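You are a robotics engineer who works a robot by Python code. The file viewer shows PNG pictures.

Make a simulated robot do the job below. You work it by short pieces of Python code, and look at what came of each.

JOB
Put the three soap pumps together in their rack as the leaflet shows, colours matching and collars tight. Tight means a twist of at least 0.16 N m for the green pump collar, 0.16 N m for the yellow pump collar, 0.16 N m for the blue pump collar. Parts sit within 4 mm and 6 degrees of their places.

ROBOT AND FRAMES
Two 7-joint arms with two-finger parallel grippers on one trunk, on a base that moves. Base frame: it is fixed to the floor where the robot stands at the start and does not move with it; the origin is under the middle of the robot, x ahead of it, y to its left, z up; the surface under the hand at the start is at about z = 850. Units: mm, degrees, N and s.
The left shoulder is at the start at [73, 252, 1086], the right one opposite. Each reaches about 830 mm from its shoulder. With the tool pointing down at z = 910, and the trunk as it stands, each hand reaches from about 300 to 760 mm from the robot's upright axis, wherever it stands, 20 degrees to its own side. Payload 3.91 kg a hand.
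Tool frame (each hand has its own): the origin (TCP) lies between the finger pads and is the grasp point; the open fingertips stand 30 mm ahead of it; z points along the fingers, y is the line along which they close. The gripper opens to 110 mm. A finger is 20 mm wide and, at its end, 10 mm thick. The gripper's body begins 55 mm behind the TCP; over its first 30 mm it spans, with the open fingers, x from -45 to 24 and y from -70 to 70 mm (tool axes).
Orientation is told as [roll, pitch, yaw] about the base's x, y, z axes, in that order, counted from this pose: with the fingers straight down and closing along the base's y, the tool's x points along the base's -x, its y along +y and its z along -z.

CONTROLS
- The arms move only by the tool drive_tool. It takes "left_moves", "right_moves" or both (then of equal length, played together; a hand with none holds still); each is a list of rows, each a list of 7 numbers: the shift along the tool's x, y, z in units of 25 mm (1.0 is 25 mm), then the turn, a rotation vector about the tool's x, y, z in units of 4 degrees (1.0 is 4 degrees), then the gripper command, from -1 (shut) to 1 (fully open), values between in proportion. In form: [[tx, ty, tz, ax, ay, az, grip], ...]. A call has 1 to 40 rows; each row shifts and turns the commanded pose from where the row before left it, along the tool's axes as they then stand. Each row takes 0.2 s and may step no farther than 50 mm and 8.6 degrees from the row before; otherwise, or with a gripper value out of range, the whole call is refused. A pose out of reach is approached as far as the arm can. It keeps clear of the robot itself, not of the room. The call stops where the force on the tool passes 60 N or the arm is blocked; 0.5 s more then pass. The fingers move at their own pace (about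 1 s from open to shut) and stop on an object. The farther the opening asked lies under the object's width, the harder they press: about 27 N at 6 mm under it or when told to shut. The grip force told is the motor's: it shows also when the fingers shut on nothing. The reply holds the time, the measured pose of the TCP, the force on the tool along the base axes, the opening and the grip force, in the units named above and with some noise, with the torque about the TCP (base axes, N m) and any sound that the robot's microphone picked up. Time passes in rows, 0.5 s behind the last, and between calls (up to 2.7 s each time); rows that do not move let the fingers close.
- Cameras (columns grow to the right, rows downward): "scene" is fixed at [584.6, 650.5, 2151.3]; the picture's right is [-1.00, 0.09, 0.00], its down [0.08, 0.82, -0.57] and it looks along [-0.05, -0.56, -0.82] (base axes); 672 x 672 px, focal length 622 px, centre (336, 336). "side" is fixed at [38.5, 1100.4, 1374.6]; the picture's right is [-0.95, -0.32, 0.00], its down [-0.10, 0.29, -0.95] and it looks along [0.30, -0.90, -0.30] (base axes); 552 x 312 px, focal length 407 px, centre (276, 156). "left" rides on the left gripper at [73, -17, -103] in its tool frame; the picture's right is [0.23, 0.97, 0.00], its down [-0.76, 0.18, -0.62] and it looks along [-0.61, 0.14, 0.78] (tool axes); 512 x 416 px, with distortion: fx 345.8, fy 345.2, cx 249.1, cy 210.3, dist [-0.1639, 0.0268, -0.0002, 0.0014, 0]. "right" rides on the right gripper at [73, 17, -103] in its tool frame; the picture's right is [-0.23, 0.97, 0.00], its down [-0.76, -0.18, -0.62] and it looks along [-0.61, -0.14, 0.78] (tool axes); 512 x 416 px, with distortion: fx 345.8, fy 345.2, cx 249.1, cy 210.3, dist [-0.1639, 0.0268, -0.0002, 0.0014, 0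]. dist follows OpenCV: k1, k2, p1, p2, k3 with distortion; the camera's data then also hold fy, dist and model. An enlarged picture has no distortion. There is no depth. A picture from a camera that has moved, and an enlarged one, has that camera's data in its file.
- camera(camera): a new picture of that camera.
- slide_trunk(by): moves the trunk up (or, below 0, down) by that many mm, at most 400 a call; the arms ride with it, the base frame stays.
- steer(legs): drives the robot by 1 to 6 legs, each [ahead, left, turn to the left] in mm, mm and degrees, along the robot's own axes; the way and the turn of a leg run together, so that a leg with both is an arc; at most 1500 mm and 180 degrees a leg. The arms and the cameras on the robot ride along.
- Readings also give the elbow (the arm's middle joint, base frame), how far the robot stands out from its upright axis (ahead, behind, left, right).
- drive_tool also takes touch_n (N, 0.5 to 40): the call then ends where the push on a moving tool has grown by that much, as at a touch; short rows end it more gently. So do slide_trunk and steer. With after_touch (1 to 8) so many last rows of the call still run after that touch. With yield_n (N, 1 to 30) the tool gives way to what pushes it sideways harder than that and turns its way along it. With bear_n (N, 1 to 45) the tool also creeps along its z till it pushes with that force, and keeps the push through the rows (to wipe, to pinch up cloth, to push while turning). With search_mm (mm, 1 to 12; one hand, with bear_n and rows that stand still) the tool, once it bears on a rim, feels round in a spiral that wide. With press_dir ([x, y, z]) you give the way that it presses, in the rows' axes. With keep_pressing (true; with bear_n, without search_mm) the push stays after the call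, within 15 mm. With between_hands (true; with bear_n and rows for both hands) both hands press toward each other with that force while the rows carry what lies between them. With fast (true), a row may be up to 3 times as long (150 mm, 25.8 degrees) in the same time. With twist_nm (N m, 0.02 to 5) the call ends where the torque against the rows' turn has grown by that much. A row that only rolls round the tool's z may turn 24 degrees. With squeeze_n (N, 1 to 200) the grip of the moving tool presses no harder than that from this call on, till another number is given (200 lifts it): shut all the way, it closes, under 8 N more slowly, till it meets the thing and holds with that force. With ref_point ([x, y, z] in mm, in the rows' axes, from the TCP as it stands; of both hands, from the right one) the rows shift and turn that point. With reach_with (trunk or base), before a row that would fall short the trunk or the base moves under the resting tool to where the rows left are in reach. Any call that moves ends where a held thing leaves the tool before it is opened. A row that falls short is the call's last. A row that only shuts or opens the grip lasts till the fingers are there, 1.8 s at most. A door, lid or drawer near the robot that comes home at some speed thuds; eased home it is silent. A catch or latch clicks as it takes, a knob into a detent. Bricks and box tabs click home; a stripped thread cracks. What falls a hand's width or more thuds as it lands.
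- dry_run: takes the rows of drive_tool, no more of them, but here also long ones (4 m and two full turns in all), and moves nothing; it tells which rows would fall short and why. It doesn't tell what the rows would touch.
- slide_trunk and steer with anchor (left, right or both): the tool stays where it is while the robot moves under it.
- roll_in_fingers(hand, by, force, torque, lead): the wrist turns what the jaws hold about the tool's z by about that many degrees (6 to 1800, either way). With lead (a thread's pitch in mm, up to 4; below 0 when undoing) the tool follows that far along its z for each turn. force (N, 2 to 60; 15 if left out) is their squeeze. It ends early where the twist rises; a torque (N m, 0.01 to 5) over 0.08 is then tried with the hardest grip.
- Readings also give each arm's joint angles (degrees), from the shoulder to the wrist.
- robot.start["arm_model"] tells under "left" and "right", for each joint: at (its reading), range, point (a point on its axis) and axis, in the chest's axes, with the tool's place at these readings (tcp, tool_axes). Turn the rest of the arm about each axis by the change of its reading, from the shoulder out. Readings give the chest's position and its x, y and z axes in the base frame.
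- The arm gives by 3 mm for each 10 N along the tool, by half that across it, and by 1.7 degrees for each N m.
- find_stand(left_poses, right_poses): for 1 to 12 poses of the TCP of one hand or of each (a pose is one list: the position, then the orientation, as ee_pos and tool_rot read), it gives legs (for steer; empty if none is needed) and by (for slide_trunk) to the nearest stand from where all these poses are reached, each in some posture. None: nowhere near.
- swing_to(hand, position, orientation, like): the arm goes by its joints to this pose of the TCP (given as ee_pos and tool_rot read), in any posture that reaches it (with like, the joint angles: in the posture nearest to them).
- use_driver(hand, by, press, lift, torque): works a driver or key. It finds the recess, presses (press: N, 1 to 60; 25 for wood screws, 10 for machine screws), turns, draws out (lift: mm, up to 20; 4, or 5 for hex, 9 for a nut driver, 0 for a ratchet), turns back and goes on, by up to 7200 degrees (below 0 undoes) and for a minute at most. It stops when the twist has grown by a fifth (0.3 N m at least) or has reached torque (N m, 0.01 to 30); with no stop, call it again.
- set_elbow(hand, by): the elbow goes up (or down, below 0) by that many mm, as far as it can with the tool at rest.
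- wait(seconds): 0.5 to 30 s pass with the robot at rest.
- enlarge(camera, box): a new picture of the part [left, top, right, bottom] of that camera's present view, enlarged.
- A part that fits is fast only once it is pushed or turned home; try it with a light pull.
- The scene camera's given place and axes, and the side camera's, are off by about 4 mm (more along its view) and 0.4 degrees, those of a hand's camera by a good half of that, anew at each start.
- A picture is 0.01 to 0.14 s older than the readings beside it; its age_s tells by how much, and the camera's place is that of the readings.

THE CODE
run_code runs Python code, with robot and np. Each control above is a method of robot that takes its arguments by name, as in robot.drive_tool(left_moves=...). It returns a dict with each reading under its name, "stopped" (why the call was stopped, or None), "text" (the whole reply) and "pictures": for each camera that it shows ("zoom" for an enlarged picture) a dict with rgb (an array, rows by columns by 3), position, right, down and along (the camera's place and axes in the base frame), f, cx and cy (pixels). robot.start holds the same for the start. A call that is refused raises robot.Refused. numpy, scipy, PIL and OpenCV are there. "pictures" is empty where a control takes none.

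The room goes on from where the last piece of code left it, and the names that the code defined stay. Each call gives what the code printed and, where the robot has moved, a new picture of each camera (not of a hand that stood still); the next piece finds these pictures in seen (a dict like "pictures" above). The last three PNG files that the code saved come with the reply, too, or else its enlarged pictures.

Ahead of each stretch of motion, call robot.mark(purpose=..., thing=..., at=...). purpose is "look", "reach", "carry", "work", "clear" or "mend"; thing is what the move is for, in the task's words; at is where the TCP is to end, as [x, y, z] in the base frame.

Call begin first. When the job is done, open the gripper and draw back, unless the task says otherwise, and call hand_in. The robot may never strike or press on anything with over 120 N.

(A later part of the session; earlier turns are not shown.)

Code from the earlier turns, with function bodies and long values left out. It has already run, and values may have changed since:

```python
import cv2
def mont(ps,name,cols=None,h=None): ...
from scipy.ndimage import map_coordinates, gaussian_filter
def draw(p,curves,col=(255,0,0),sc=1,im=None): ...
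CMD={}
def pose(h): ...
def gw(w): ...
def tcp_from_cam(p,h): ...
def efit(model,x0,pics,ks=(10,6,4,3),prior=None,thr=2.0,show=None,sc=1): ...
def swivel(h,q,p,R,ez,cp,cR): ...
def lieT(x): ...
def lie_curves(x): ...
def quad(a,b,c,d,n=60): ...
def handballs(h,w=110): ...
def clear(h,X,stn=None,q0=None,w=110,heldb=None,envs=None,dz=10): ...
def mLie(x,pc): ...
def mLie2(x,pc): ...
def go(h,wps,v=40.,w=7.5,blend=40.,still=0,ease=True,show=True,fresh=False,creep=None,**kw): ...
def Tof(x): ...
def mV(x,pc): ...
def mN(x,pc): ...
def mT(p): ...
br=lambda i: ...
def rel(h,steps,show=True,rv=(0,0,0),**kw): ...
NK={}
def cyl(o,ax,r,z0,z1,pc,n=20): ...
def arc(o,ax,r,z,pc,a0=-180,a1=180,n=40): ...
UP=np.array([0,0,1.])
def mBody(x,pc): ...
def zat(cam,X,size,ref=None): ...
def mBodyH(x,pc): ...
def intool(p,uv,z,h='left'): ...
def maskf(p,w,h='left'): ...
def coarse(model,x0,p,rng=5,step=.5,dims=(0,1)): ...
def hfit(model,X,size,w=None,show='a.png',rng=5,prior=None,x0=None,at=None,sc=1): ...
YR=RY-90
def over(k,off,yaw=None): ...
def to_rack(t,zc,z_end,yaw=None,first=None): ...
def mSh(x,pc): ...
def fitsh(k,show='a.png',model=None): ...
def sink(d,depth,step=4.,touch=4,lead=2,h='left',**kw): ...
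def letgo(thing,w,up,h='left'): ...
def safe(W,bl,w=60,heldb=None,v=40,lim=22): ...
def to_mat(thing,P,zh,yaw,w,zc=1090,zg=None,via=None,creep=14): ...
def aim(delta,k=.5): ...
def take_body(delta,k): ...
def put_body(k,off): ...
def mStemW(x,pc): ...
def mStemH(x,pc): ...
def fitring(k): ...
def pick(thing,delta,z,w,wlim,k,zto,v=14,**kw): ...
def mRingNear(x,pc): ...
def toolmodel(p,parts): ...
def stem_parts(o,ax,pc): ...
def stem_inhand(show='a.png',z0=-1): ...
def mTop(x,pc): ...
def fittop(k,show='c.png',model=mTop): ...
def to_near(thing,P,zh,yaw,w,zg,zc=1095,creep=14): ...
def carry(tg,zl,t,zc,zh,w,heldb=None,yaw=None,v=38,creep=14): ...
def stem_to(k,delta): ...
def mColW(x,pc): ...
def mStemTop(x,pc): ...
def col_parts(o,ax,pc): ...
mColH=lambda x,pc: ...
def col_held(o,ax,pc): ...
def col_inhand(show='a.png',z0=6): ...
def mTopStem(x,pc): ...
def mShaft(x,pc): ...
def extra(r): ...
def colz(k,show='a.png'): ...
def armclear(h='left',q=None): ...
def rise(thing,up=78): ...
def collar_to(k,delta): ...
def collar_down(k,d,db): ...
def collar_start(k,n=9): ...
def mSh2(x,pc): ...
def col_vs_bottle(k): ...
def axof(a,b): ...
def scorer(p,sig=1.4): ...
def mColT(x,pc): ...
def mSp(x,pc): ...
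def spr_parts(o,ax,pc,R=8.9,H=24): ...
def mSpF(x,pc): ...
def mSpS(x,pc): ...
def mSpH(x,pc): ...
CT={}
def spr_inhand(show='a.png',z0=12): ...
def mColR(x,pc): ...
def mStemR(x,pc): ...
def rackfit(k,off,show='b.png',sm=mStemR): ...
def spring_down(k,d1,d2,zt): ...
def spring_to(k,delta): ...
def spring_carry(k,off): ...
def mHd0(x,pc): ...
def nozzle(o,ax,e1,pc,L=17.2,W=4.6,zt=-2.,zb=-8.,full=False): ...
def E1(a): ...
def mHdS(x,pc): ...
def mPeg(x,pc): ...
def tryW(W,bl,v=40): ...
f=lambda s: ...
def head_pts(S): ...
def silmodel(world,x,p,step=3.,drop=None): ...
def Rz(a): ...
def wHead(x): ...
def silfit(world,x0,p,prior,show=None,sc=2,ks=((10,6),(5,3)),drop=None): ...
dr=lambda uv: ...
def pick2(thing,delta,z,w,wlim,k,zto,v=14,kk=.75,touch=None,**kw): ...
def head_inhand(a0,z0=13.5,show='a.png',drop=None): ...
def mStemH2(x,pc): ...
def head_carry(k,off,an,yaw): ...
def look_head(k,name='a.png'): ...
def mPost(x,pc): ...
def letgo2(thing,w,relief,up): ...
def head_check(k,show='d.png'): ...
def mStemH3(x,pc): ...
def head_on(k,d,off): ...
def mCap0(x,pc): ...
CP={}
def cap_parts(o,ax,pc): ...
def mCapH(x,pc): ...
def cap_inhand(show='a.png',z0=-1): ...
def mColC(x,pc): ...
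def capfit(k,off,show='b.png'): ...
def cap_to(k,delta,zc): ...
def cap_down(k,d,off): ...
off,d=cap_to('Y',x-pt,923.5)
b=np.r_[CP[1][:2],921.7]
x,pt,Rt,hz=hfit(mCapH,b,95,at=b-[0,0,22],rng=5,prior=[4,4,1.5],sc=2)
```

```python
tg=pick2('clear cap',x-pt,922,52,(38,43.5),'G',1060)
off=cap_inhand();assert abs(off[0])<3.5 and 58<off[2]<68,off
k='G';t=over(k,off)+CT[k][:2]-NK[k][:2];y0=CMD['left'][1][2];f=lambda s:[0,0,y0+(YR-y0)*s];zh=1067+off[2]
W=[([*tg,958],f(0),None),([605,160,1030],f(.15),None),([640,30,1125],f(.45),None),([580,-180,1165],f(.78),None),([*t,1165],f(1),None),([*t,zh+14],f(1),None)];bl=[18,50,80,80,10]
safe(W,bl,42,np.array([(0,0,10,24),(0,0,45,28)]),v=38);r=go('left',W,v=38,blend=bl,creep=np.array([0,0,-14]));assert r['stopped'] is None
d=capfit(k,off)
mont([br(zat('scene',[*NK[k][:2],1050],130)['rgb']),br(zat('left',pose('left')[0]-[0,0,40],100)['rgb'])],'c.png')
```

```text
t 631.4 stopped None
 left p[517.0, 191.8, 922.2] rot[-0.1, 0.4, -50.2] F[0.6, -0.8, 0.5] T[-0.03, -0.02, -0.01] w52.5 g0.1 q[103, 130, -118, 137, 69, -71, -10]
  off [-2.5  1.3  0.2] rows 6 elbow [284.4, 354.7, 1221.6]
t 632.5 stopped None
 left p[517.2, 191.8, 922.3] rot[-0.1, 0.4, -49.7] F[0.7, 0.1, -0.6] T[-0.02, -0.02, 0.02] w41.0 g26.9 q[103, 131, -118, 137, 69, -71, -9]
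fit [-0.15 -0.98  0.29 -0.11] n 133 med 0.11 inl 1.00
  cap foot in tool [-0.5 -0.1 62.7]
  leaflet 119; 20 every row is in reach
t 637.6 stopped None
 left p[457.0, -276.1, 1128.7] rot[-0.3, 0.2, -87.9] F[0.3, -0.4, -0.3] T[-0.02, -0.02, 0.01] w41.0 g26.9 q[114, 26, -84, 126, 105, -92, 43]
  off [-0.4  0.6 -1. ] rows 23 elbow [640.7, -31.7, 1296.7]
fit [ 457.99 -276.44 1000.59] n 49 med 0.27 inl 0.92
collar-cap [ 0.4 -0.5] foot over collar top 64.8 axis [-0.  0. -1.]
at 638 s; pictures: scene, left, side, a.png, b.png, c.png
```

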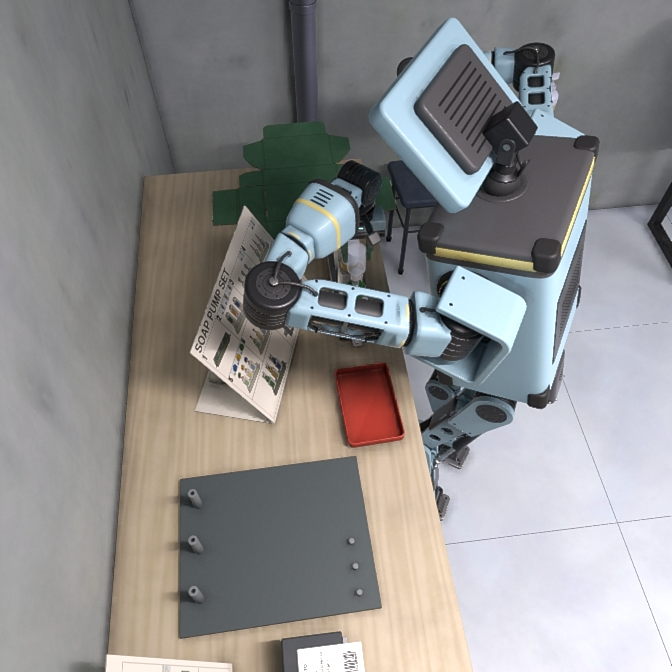

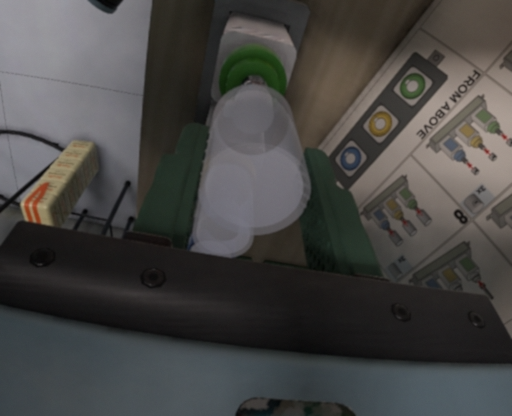

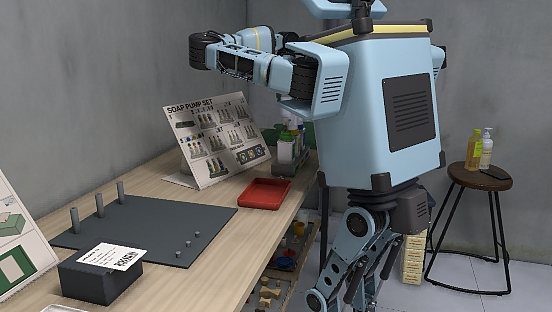

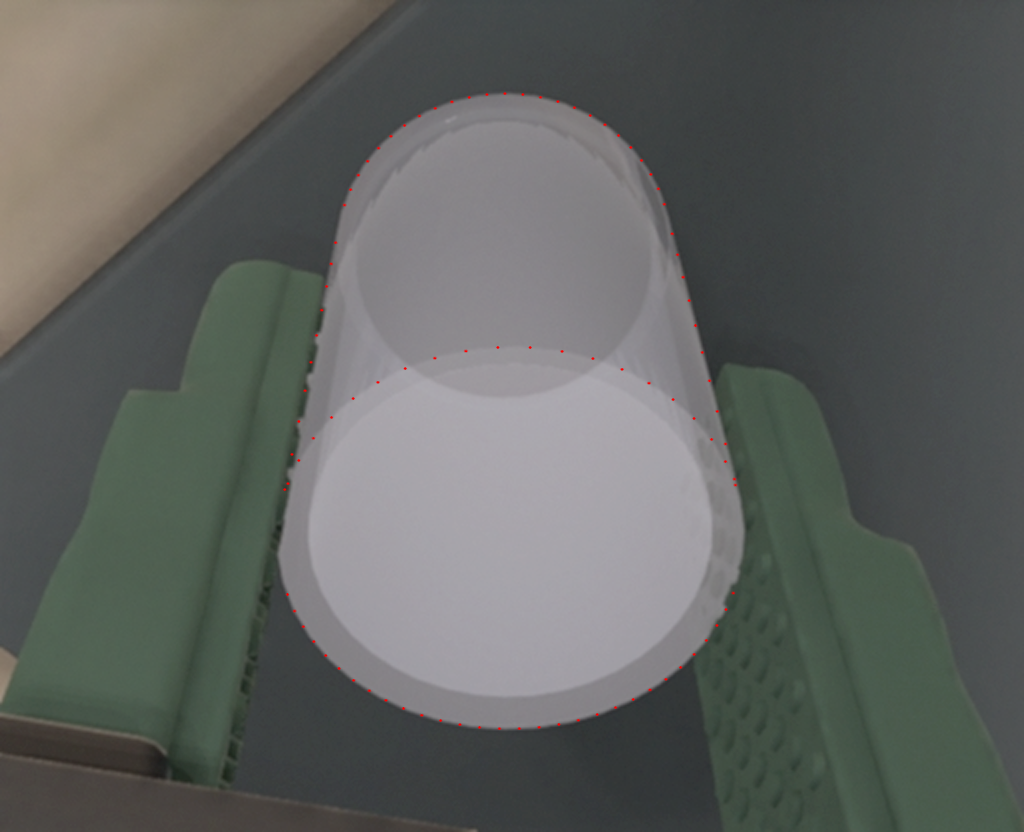

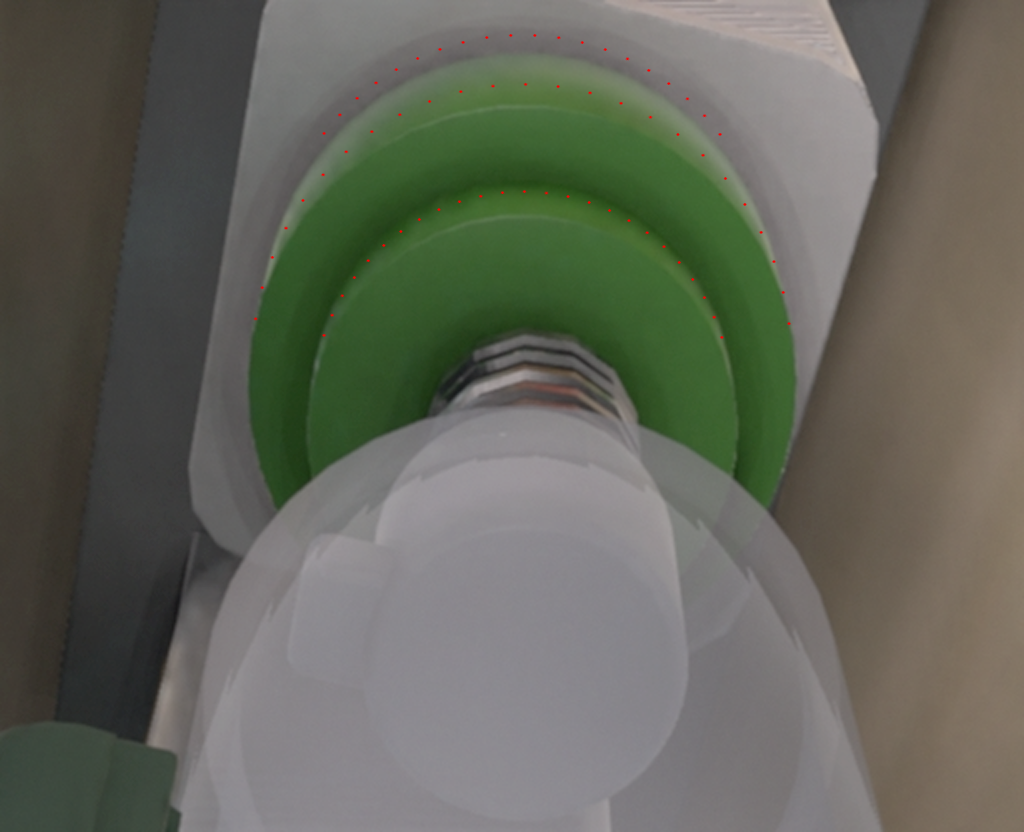

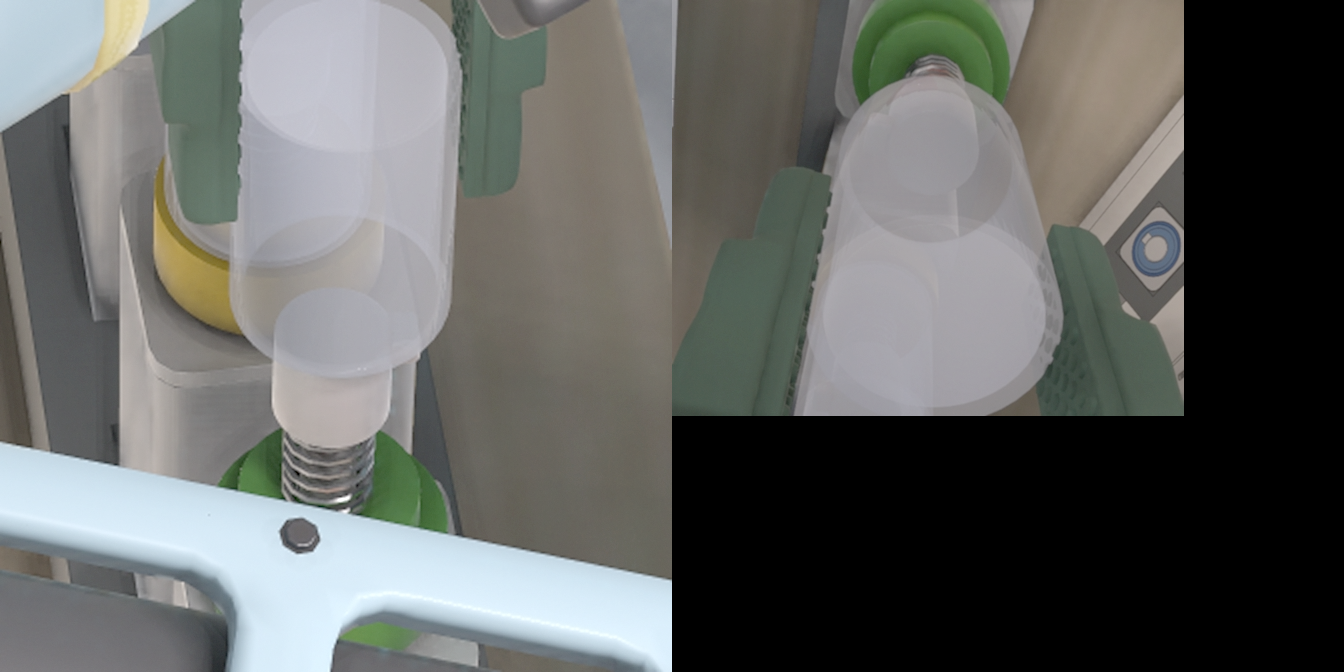

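```python
hz=zat('left',[*CT['G'][:2],1003],80);pt,Rt=tcp_from_cam(hz,'left');c=pt+Rt@off
m2=lambda x,pc:mColC(x,pc)[:2]+[arc(np.array(x[:3]),UP,23.67,-10.16,pc,a,b,15) for a,b in((80,110),(-110,-80))]
x=coarse(m2,[c[0]+.4,c[1]-1,c[2]-58.2],hz,1.6,.2);x=efit(m2,x,[hz],ks=(4,3),thr=.4,prior=[2,2,.5],show='b.png',sc=2);d=x[:2]-c[:2];print(d,c[2]-x[2])
```

```text
fit [ 457.65 -275.33 1007.01] n 44 med 0.26 inl 0.91
[0.1 0.6] 58.4251439857818
at 638 s; pictures: b.png
```

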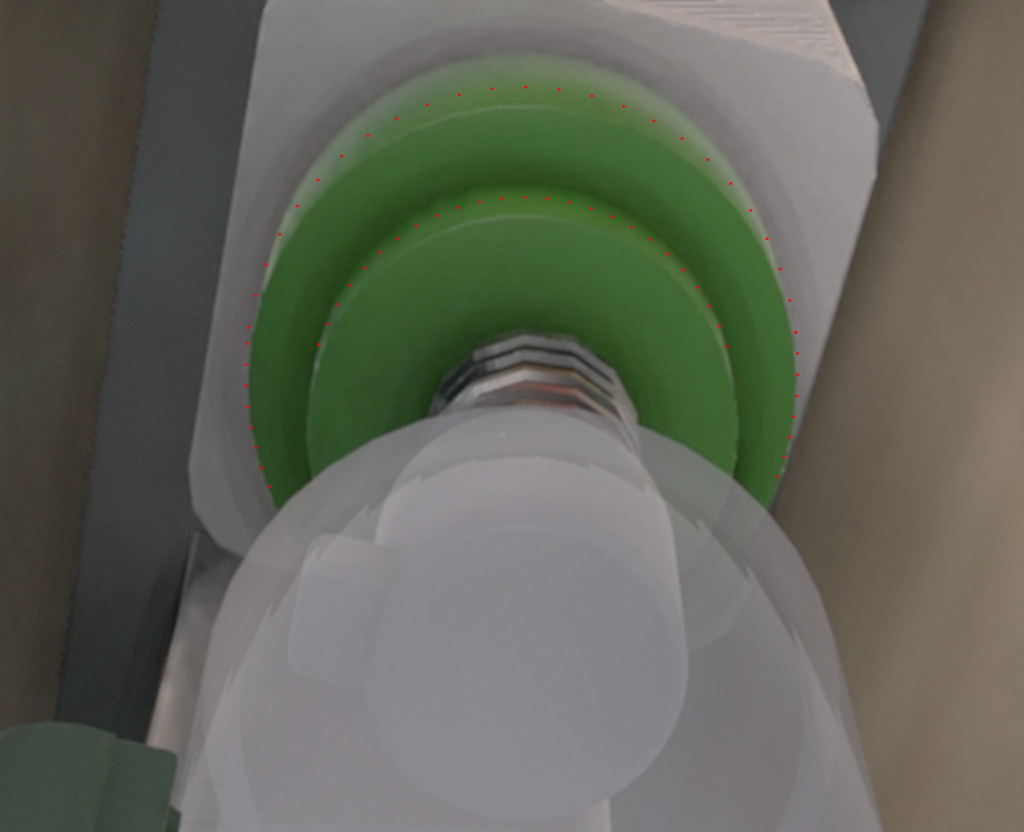

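```python
foot,d2=cap_down('G',[.4,-1.05],off)
```

```text
t 641.3 stopped stopped in row 16 (left hand): the force on the tool changed by as much as was asked; the commanded pose now lies on the row's line, as far along as the tool got
 left p[455.1, -275.3, 1069.7] rot[-0.4, 0.2, -88.0] F[0.2, 0.3, 0.8] T[0.02, -0.01, -0.01] w41.0 g27.2 q[110, 26, -91, 129, 96, -88, 45]
  sank 59.0
foot 1007.0
fit [ 457.73 -277.19 1007.11] n 91 med 0.33 inl 0.96
collar-cap [ 1.7 -1.6] foot over collar top -0.3 axis [-0.  0. -1.]
at 641 s; pictures: scene, left, side, b.png, a.png
```

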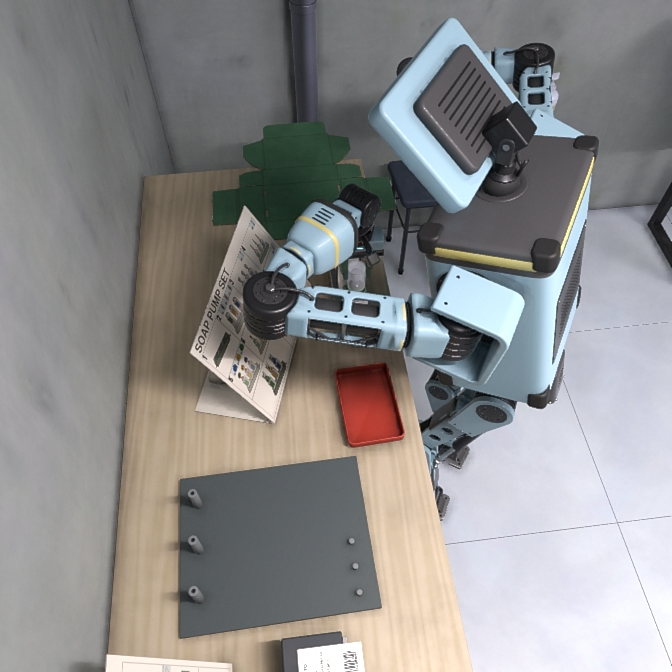

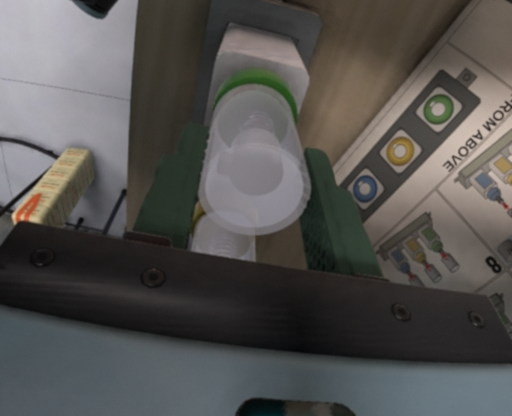

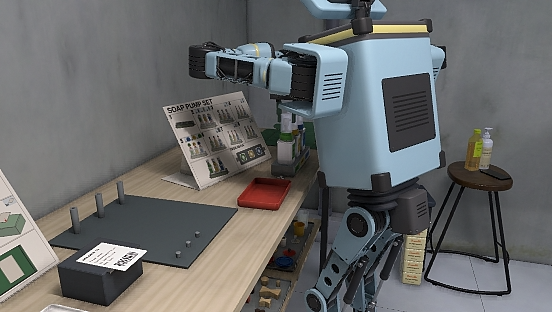

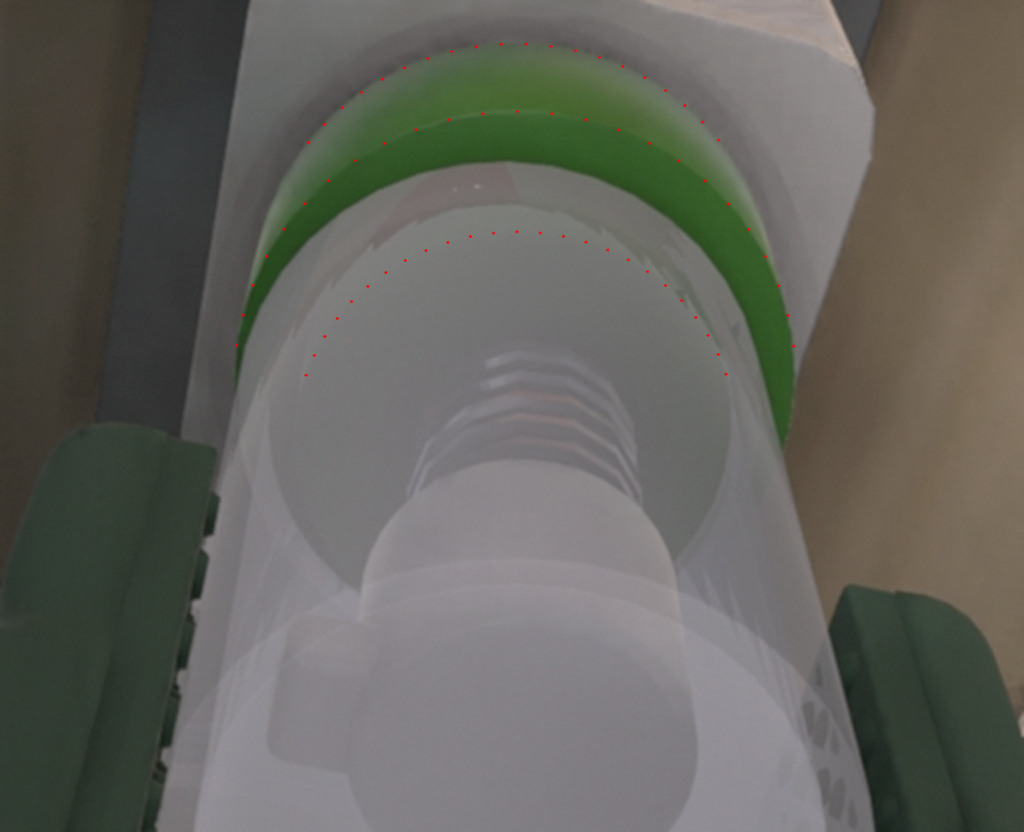

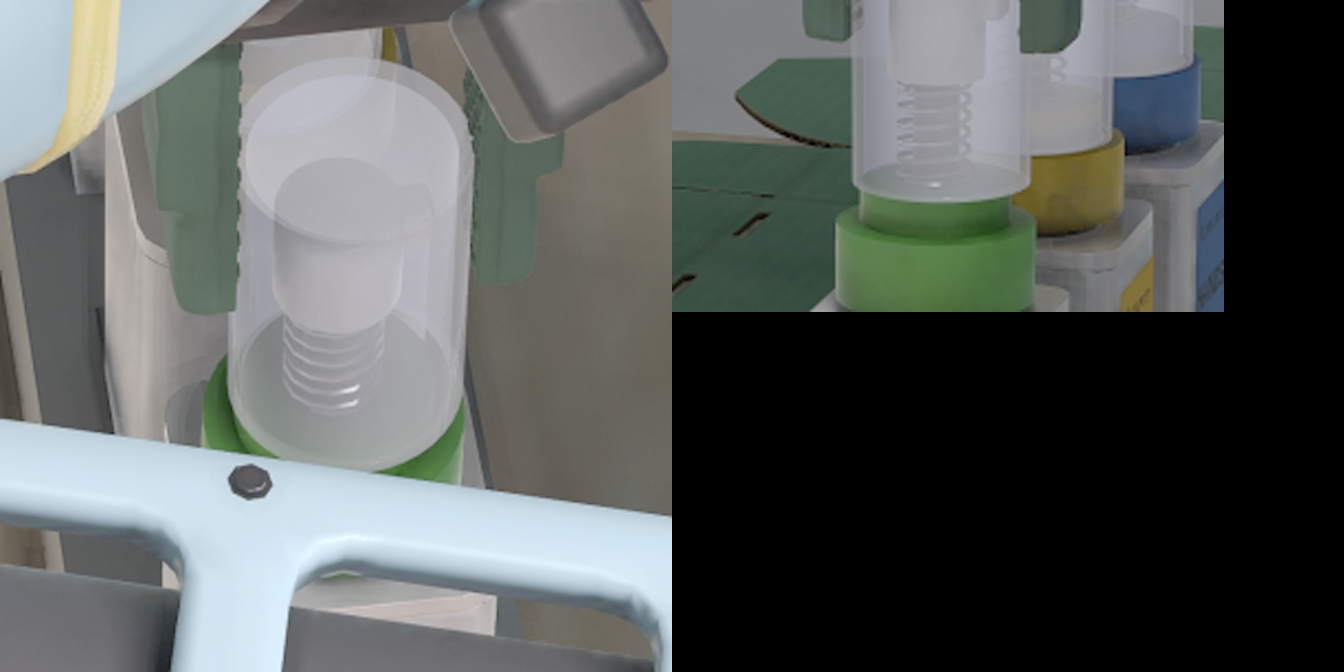

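```python
d=np.array([1.8,-1.5])
r=rel('left',[(*(d*.6),.8,0),(*d,.4,0)]+[(*d,-z,0) for z in (2,5,8,11,14,16)],touch_n=4)
print('foot %.1f'%(pose('left')[0][2]-off[2]));d2=capfit('G',off)
mont([br(zat('scene',[*NK['G'][:2],1015],120)['rgb']),br(zat('side',[*NK['G'][:2],1010],130)['rgb'])],'a.png',2)
```

```text
t 643.4 stopped stopped in row 8 (left hand): the force on the tool changed by as much as was asked; the commanded pose now lies on the row's line, as far along as the tool got
 left p[458.4, -279.1, 1059.4] rot[-0.3, 0.1, -88.1] F[1.1, 0.2, -0.4] T[0.02, 0.0, 0.0] w41.0 g27.3 q[108, 26, -92, 128, 94, -88, 44]
foot 996.7
fit [ 455.72 -277.26 1009.82] n 104 med 0.30 inl 0.91
collar-cap [-0.6  2. ] foot over collar top -13.9 axis [-0.  0. -1.]
at 643 s; pictures: scene, left, side, b.png, a.png
```

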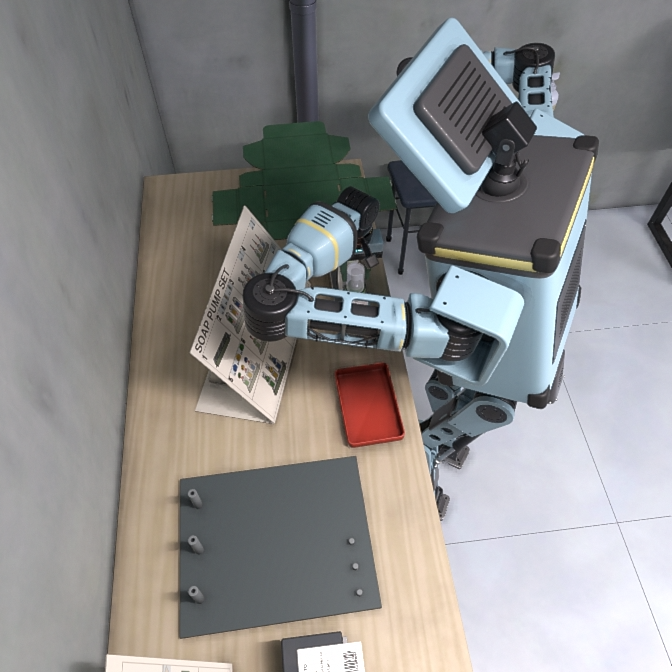

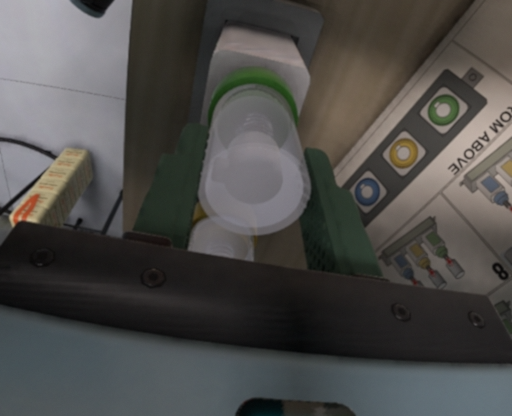

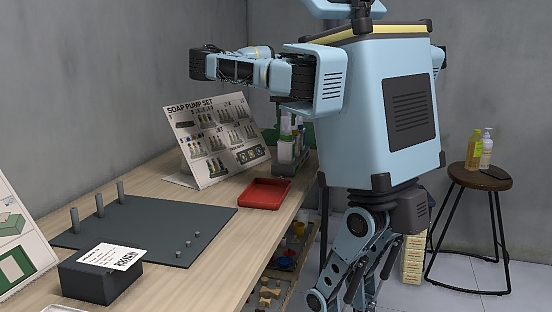

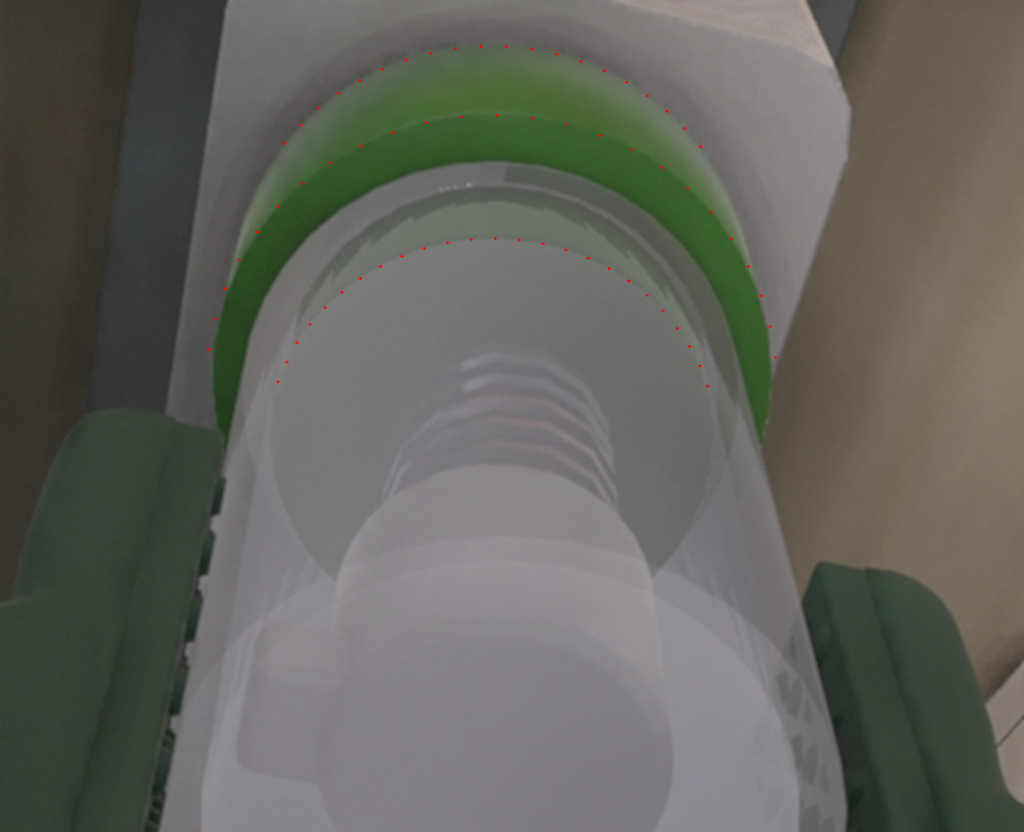

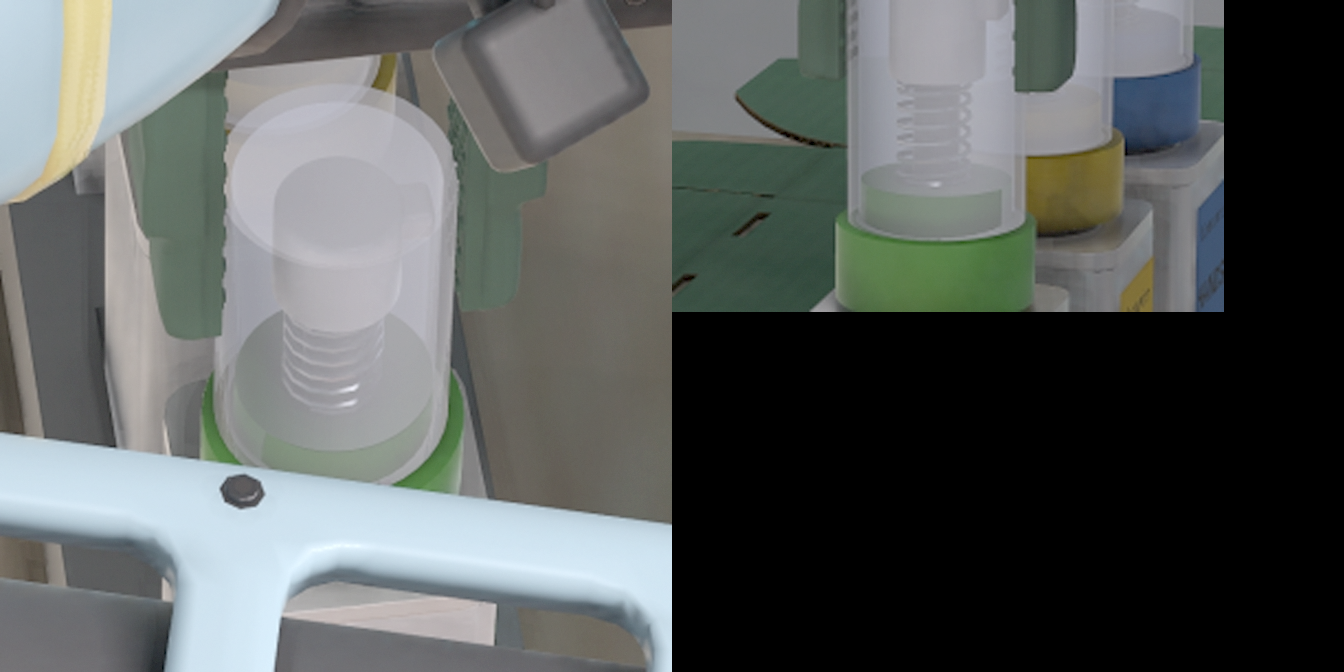

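```python
letgo('clear cap',64,54)
robot.mark(purpose='clear',thing='soap pumps',at=[635,140,1110])
y0=CMD['left'][1][2];z0=CMD['left'][0][2]
W=[([590,-175,z0+8],[0,0,y0+12],gw(80)),([640,0,z0+5],[0,0,y0+28],gw(90)),([635,140,1110],[0,0,y0+40],gw(90))]
safe(W,[80,70],90);r=go('left',W,blend=[80,70])
A=zat('scene',[460,-365,970],330);B=zat('side',[460,-365,960],420)
mont([br(cv2.resize(A['rgb'],None,fx=1.5,fy=1.5,interpolation=cv2.INTER_CUBIC))],'a.png');mont([br(cv2.resize(B['rgb'],None,fx=2.4,fy=2.4,interpolation=cv2.INTER_CUBIC))],'b.png')
```

```text
let go [458.4, -280.1, 1113.5] None 64.4
  leaflet 100; 14 every row is in reach
t 648.0 stopped None
 left p[638.7, 143.1, 1110.9] rot[0.1, 0.0, -48.3] F[0.9, 0.1, 0.5] T[0.02, -0.01, 0.02] w89.1 g0.1 q[112, 109, -83, 125, 96, -104, -1]
  off [3.7 3.1 0.9] rows 14 elbow [412.6, 342.2, 1225.3]
at 648 s; pictures: scene, left, side, a.png, b.png
```

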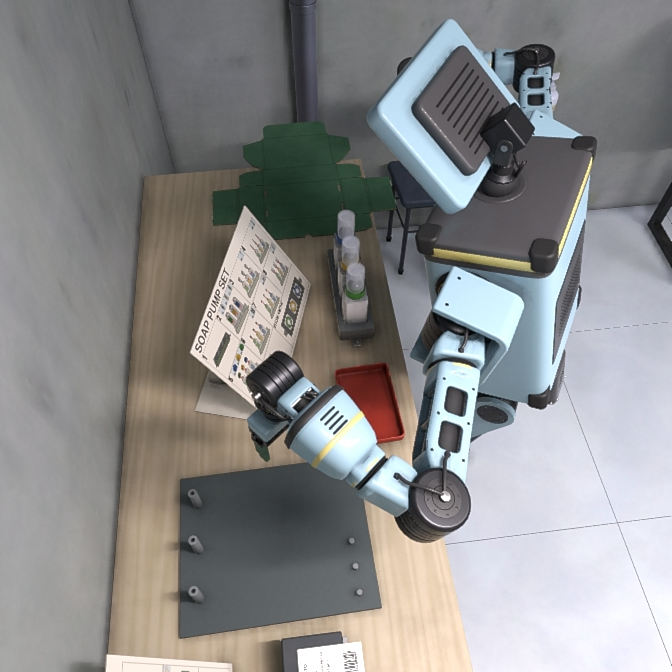

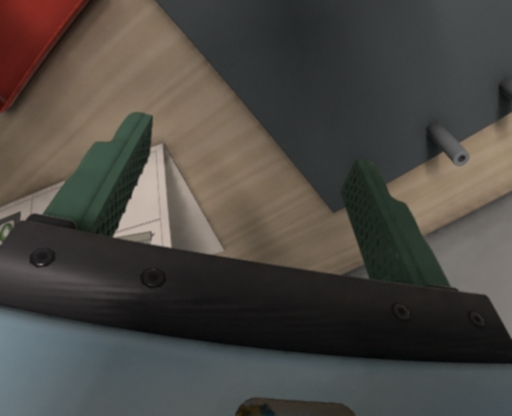

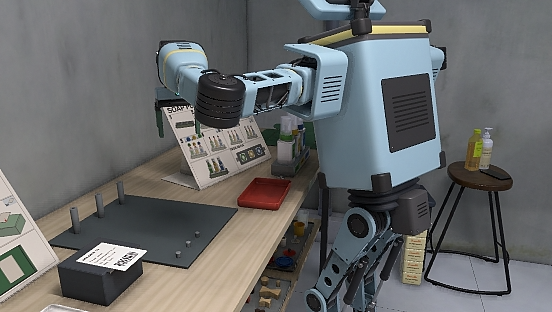

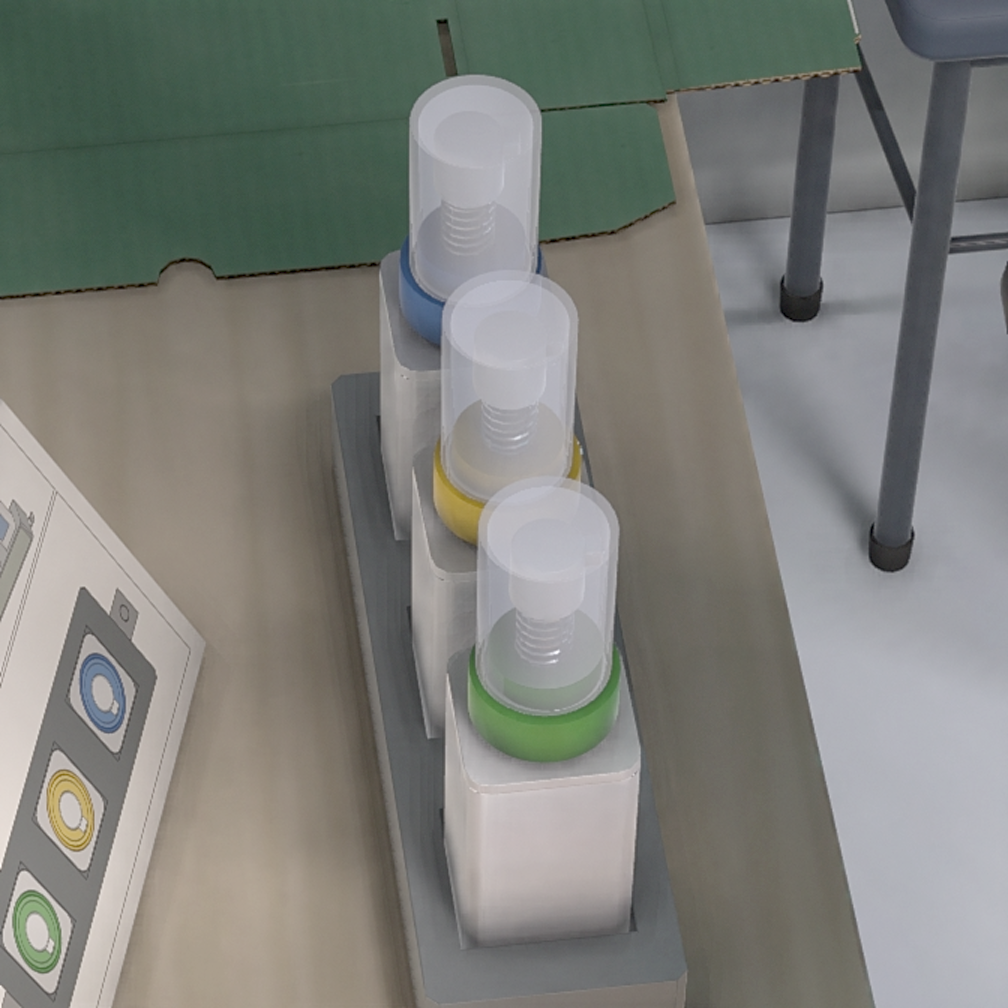

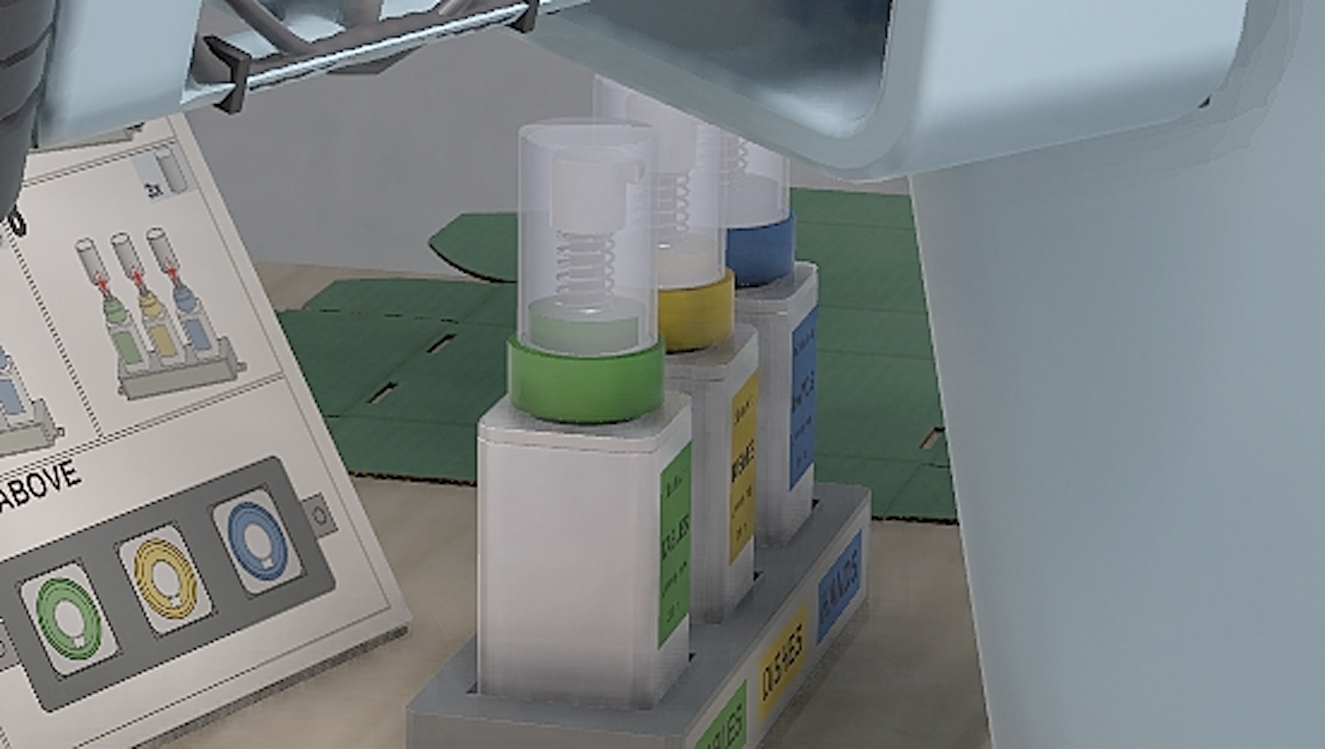

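```python
ims=[]
for k in 'GYB':
    p=zat('scene',[*CT[k][:2],1038],75);a=p['rgb'].astype(float);c_=a[220:420,230:470];lo,hi=np.percentile(c_,2),np.percentile(c_,99)
    a=np.clip((gaussian_filter(a,(1.5,1.5,0))-lo)/(hi-lo)*255,0,255).astype(np.uint8)
    x=np.array([*{'G':(457.5,-277.7),'Y':(460,-364),'B':(464.6,-452.3)}[k],1051.2,181.7]);ims.append(cv2.resize(a,(490,490)));ims.append(cv2.resize(draw(p,silmodel(wHead,x,p)(x,None),im=a.copy()),(490,490),interpolation=cv2.INTER_AREA))
mont(ims[0::2]+ims[1::2],'a.png',3)
s0=robot.start['pictures'];mont([s0['scene']['rgb'],robot.camera(camera='scene')['pictures']['scene']['rgb'],s0['side']['rgb'],robot.camera(camera='side')['pictures']['side']['rgb']],'b.png',2)
```

```text
at 648 s; pictures: a.png, b.png
```

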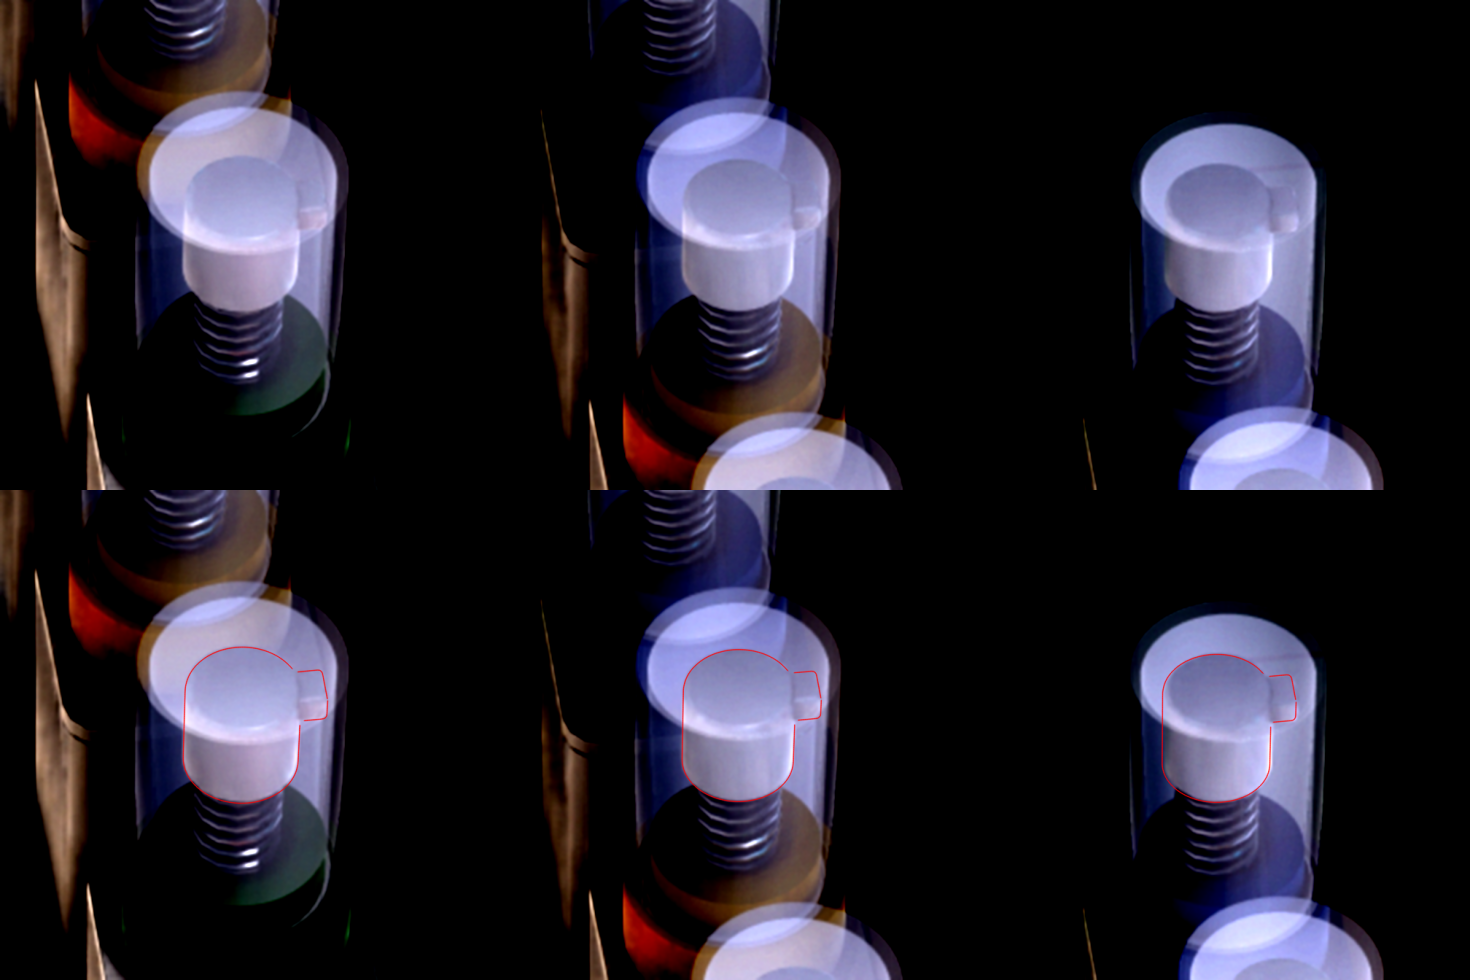

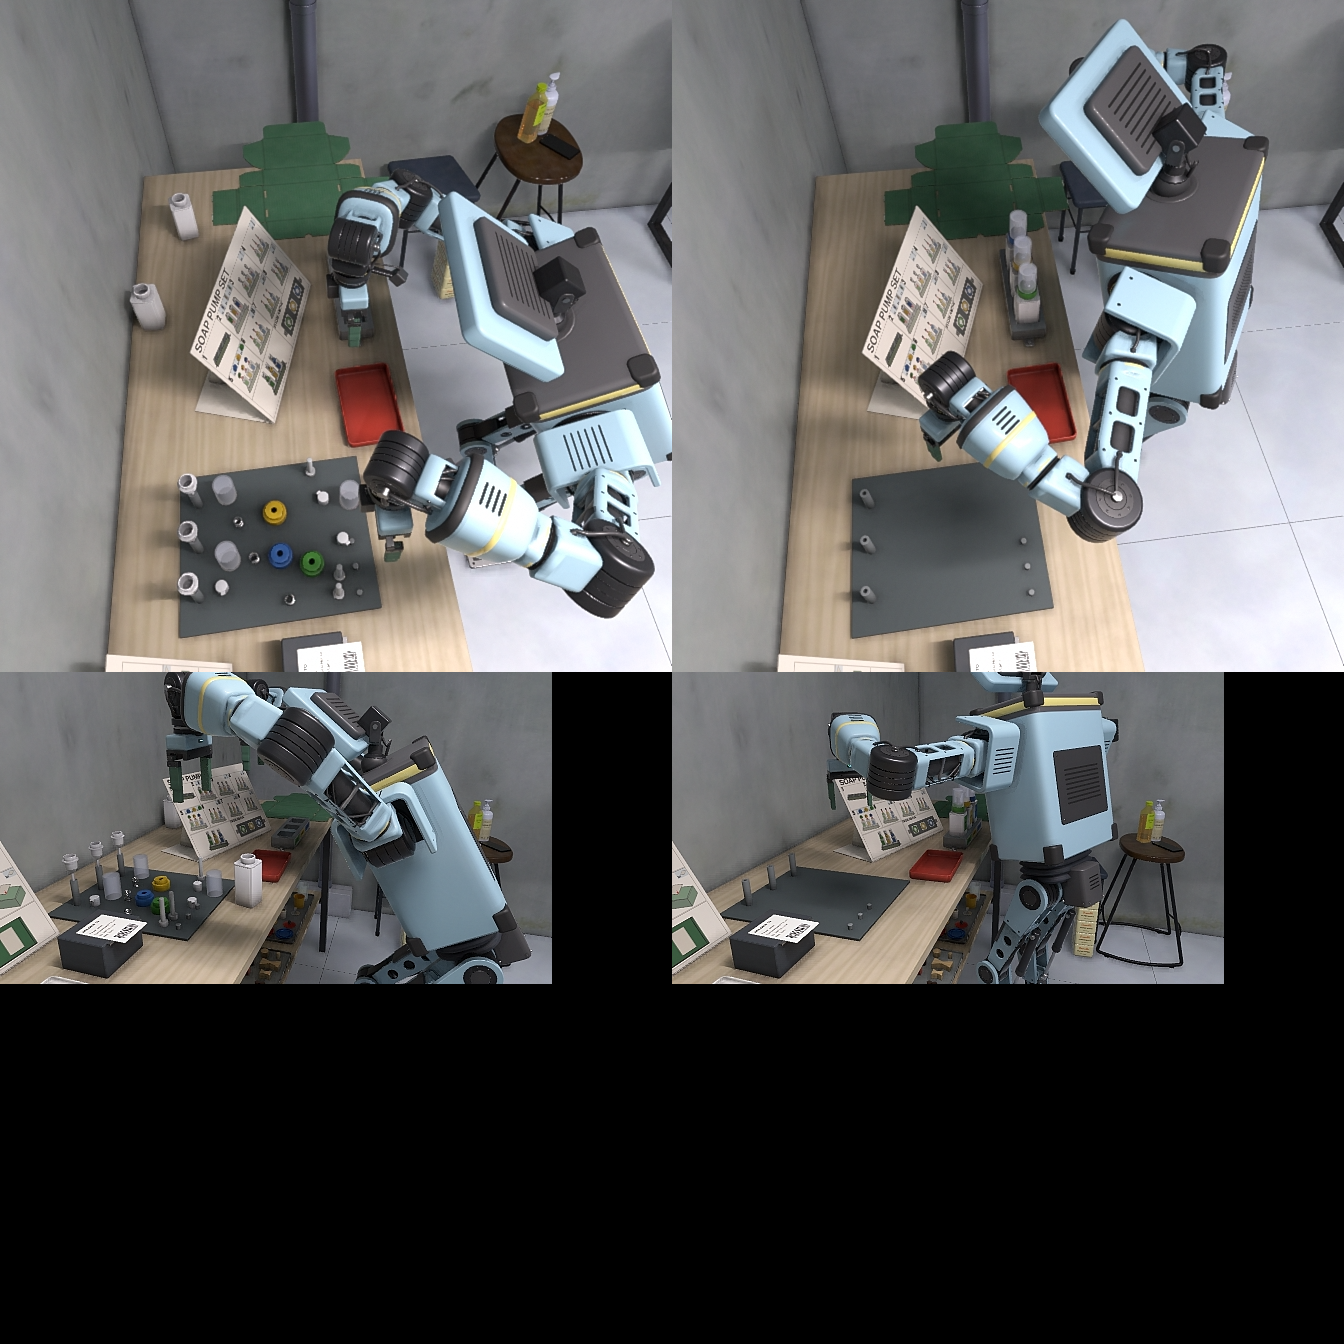

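Request:
hand_in()

```text
Handed in.
```

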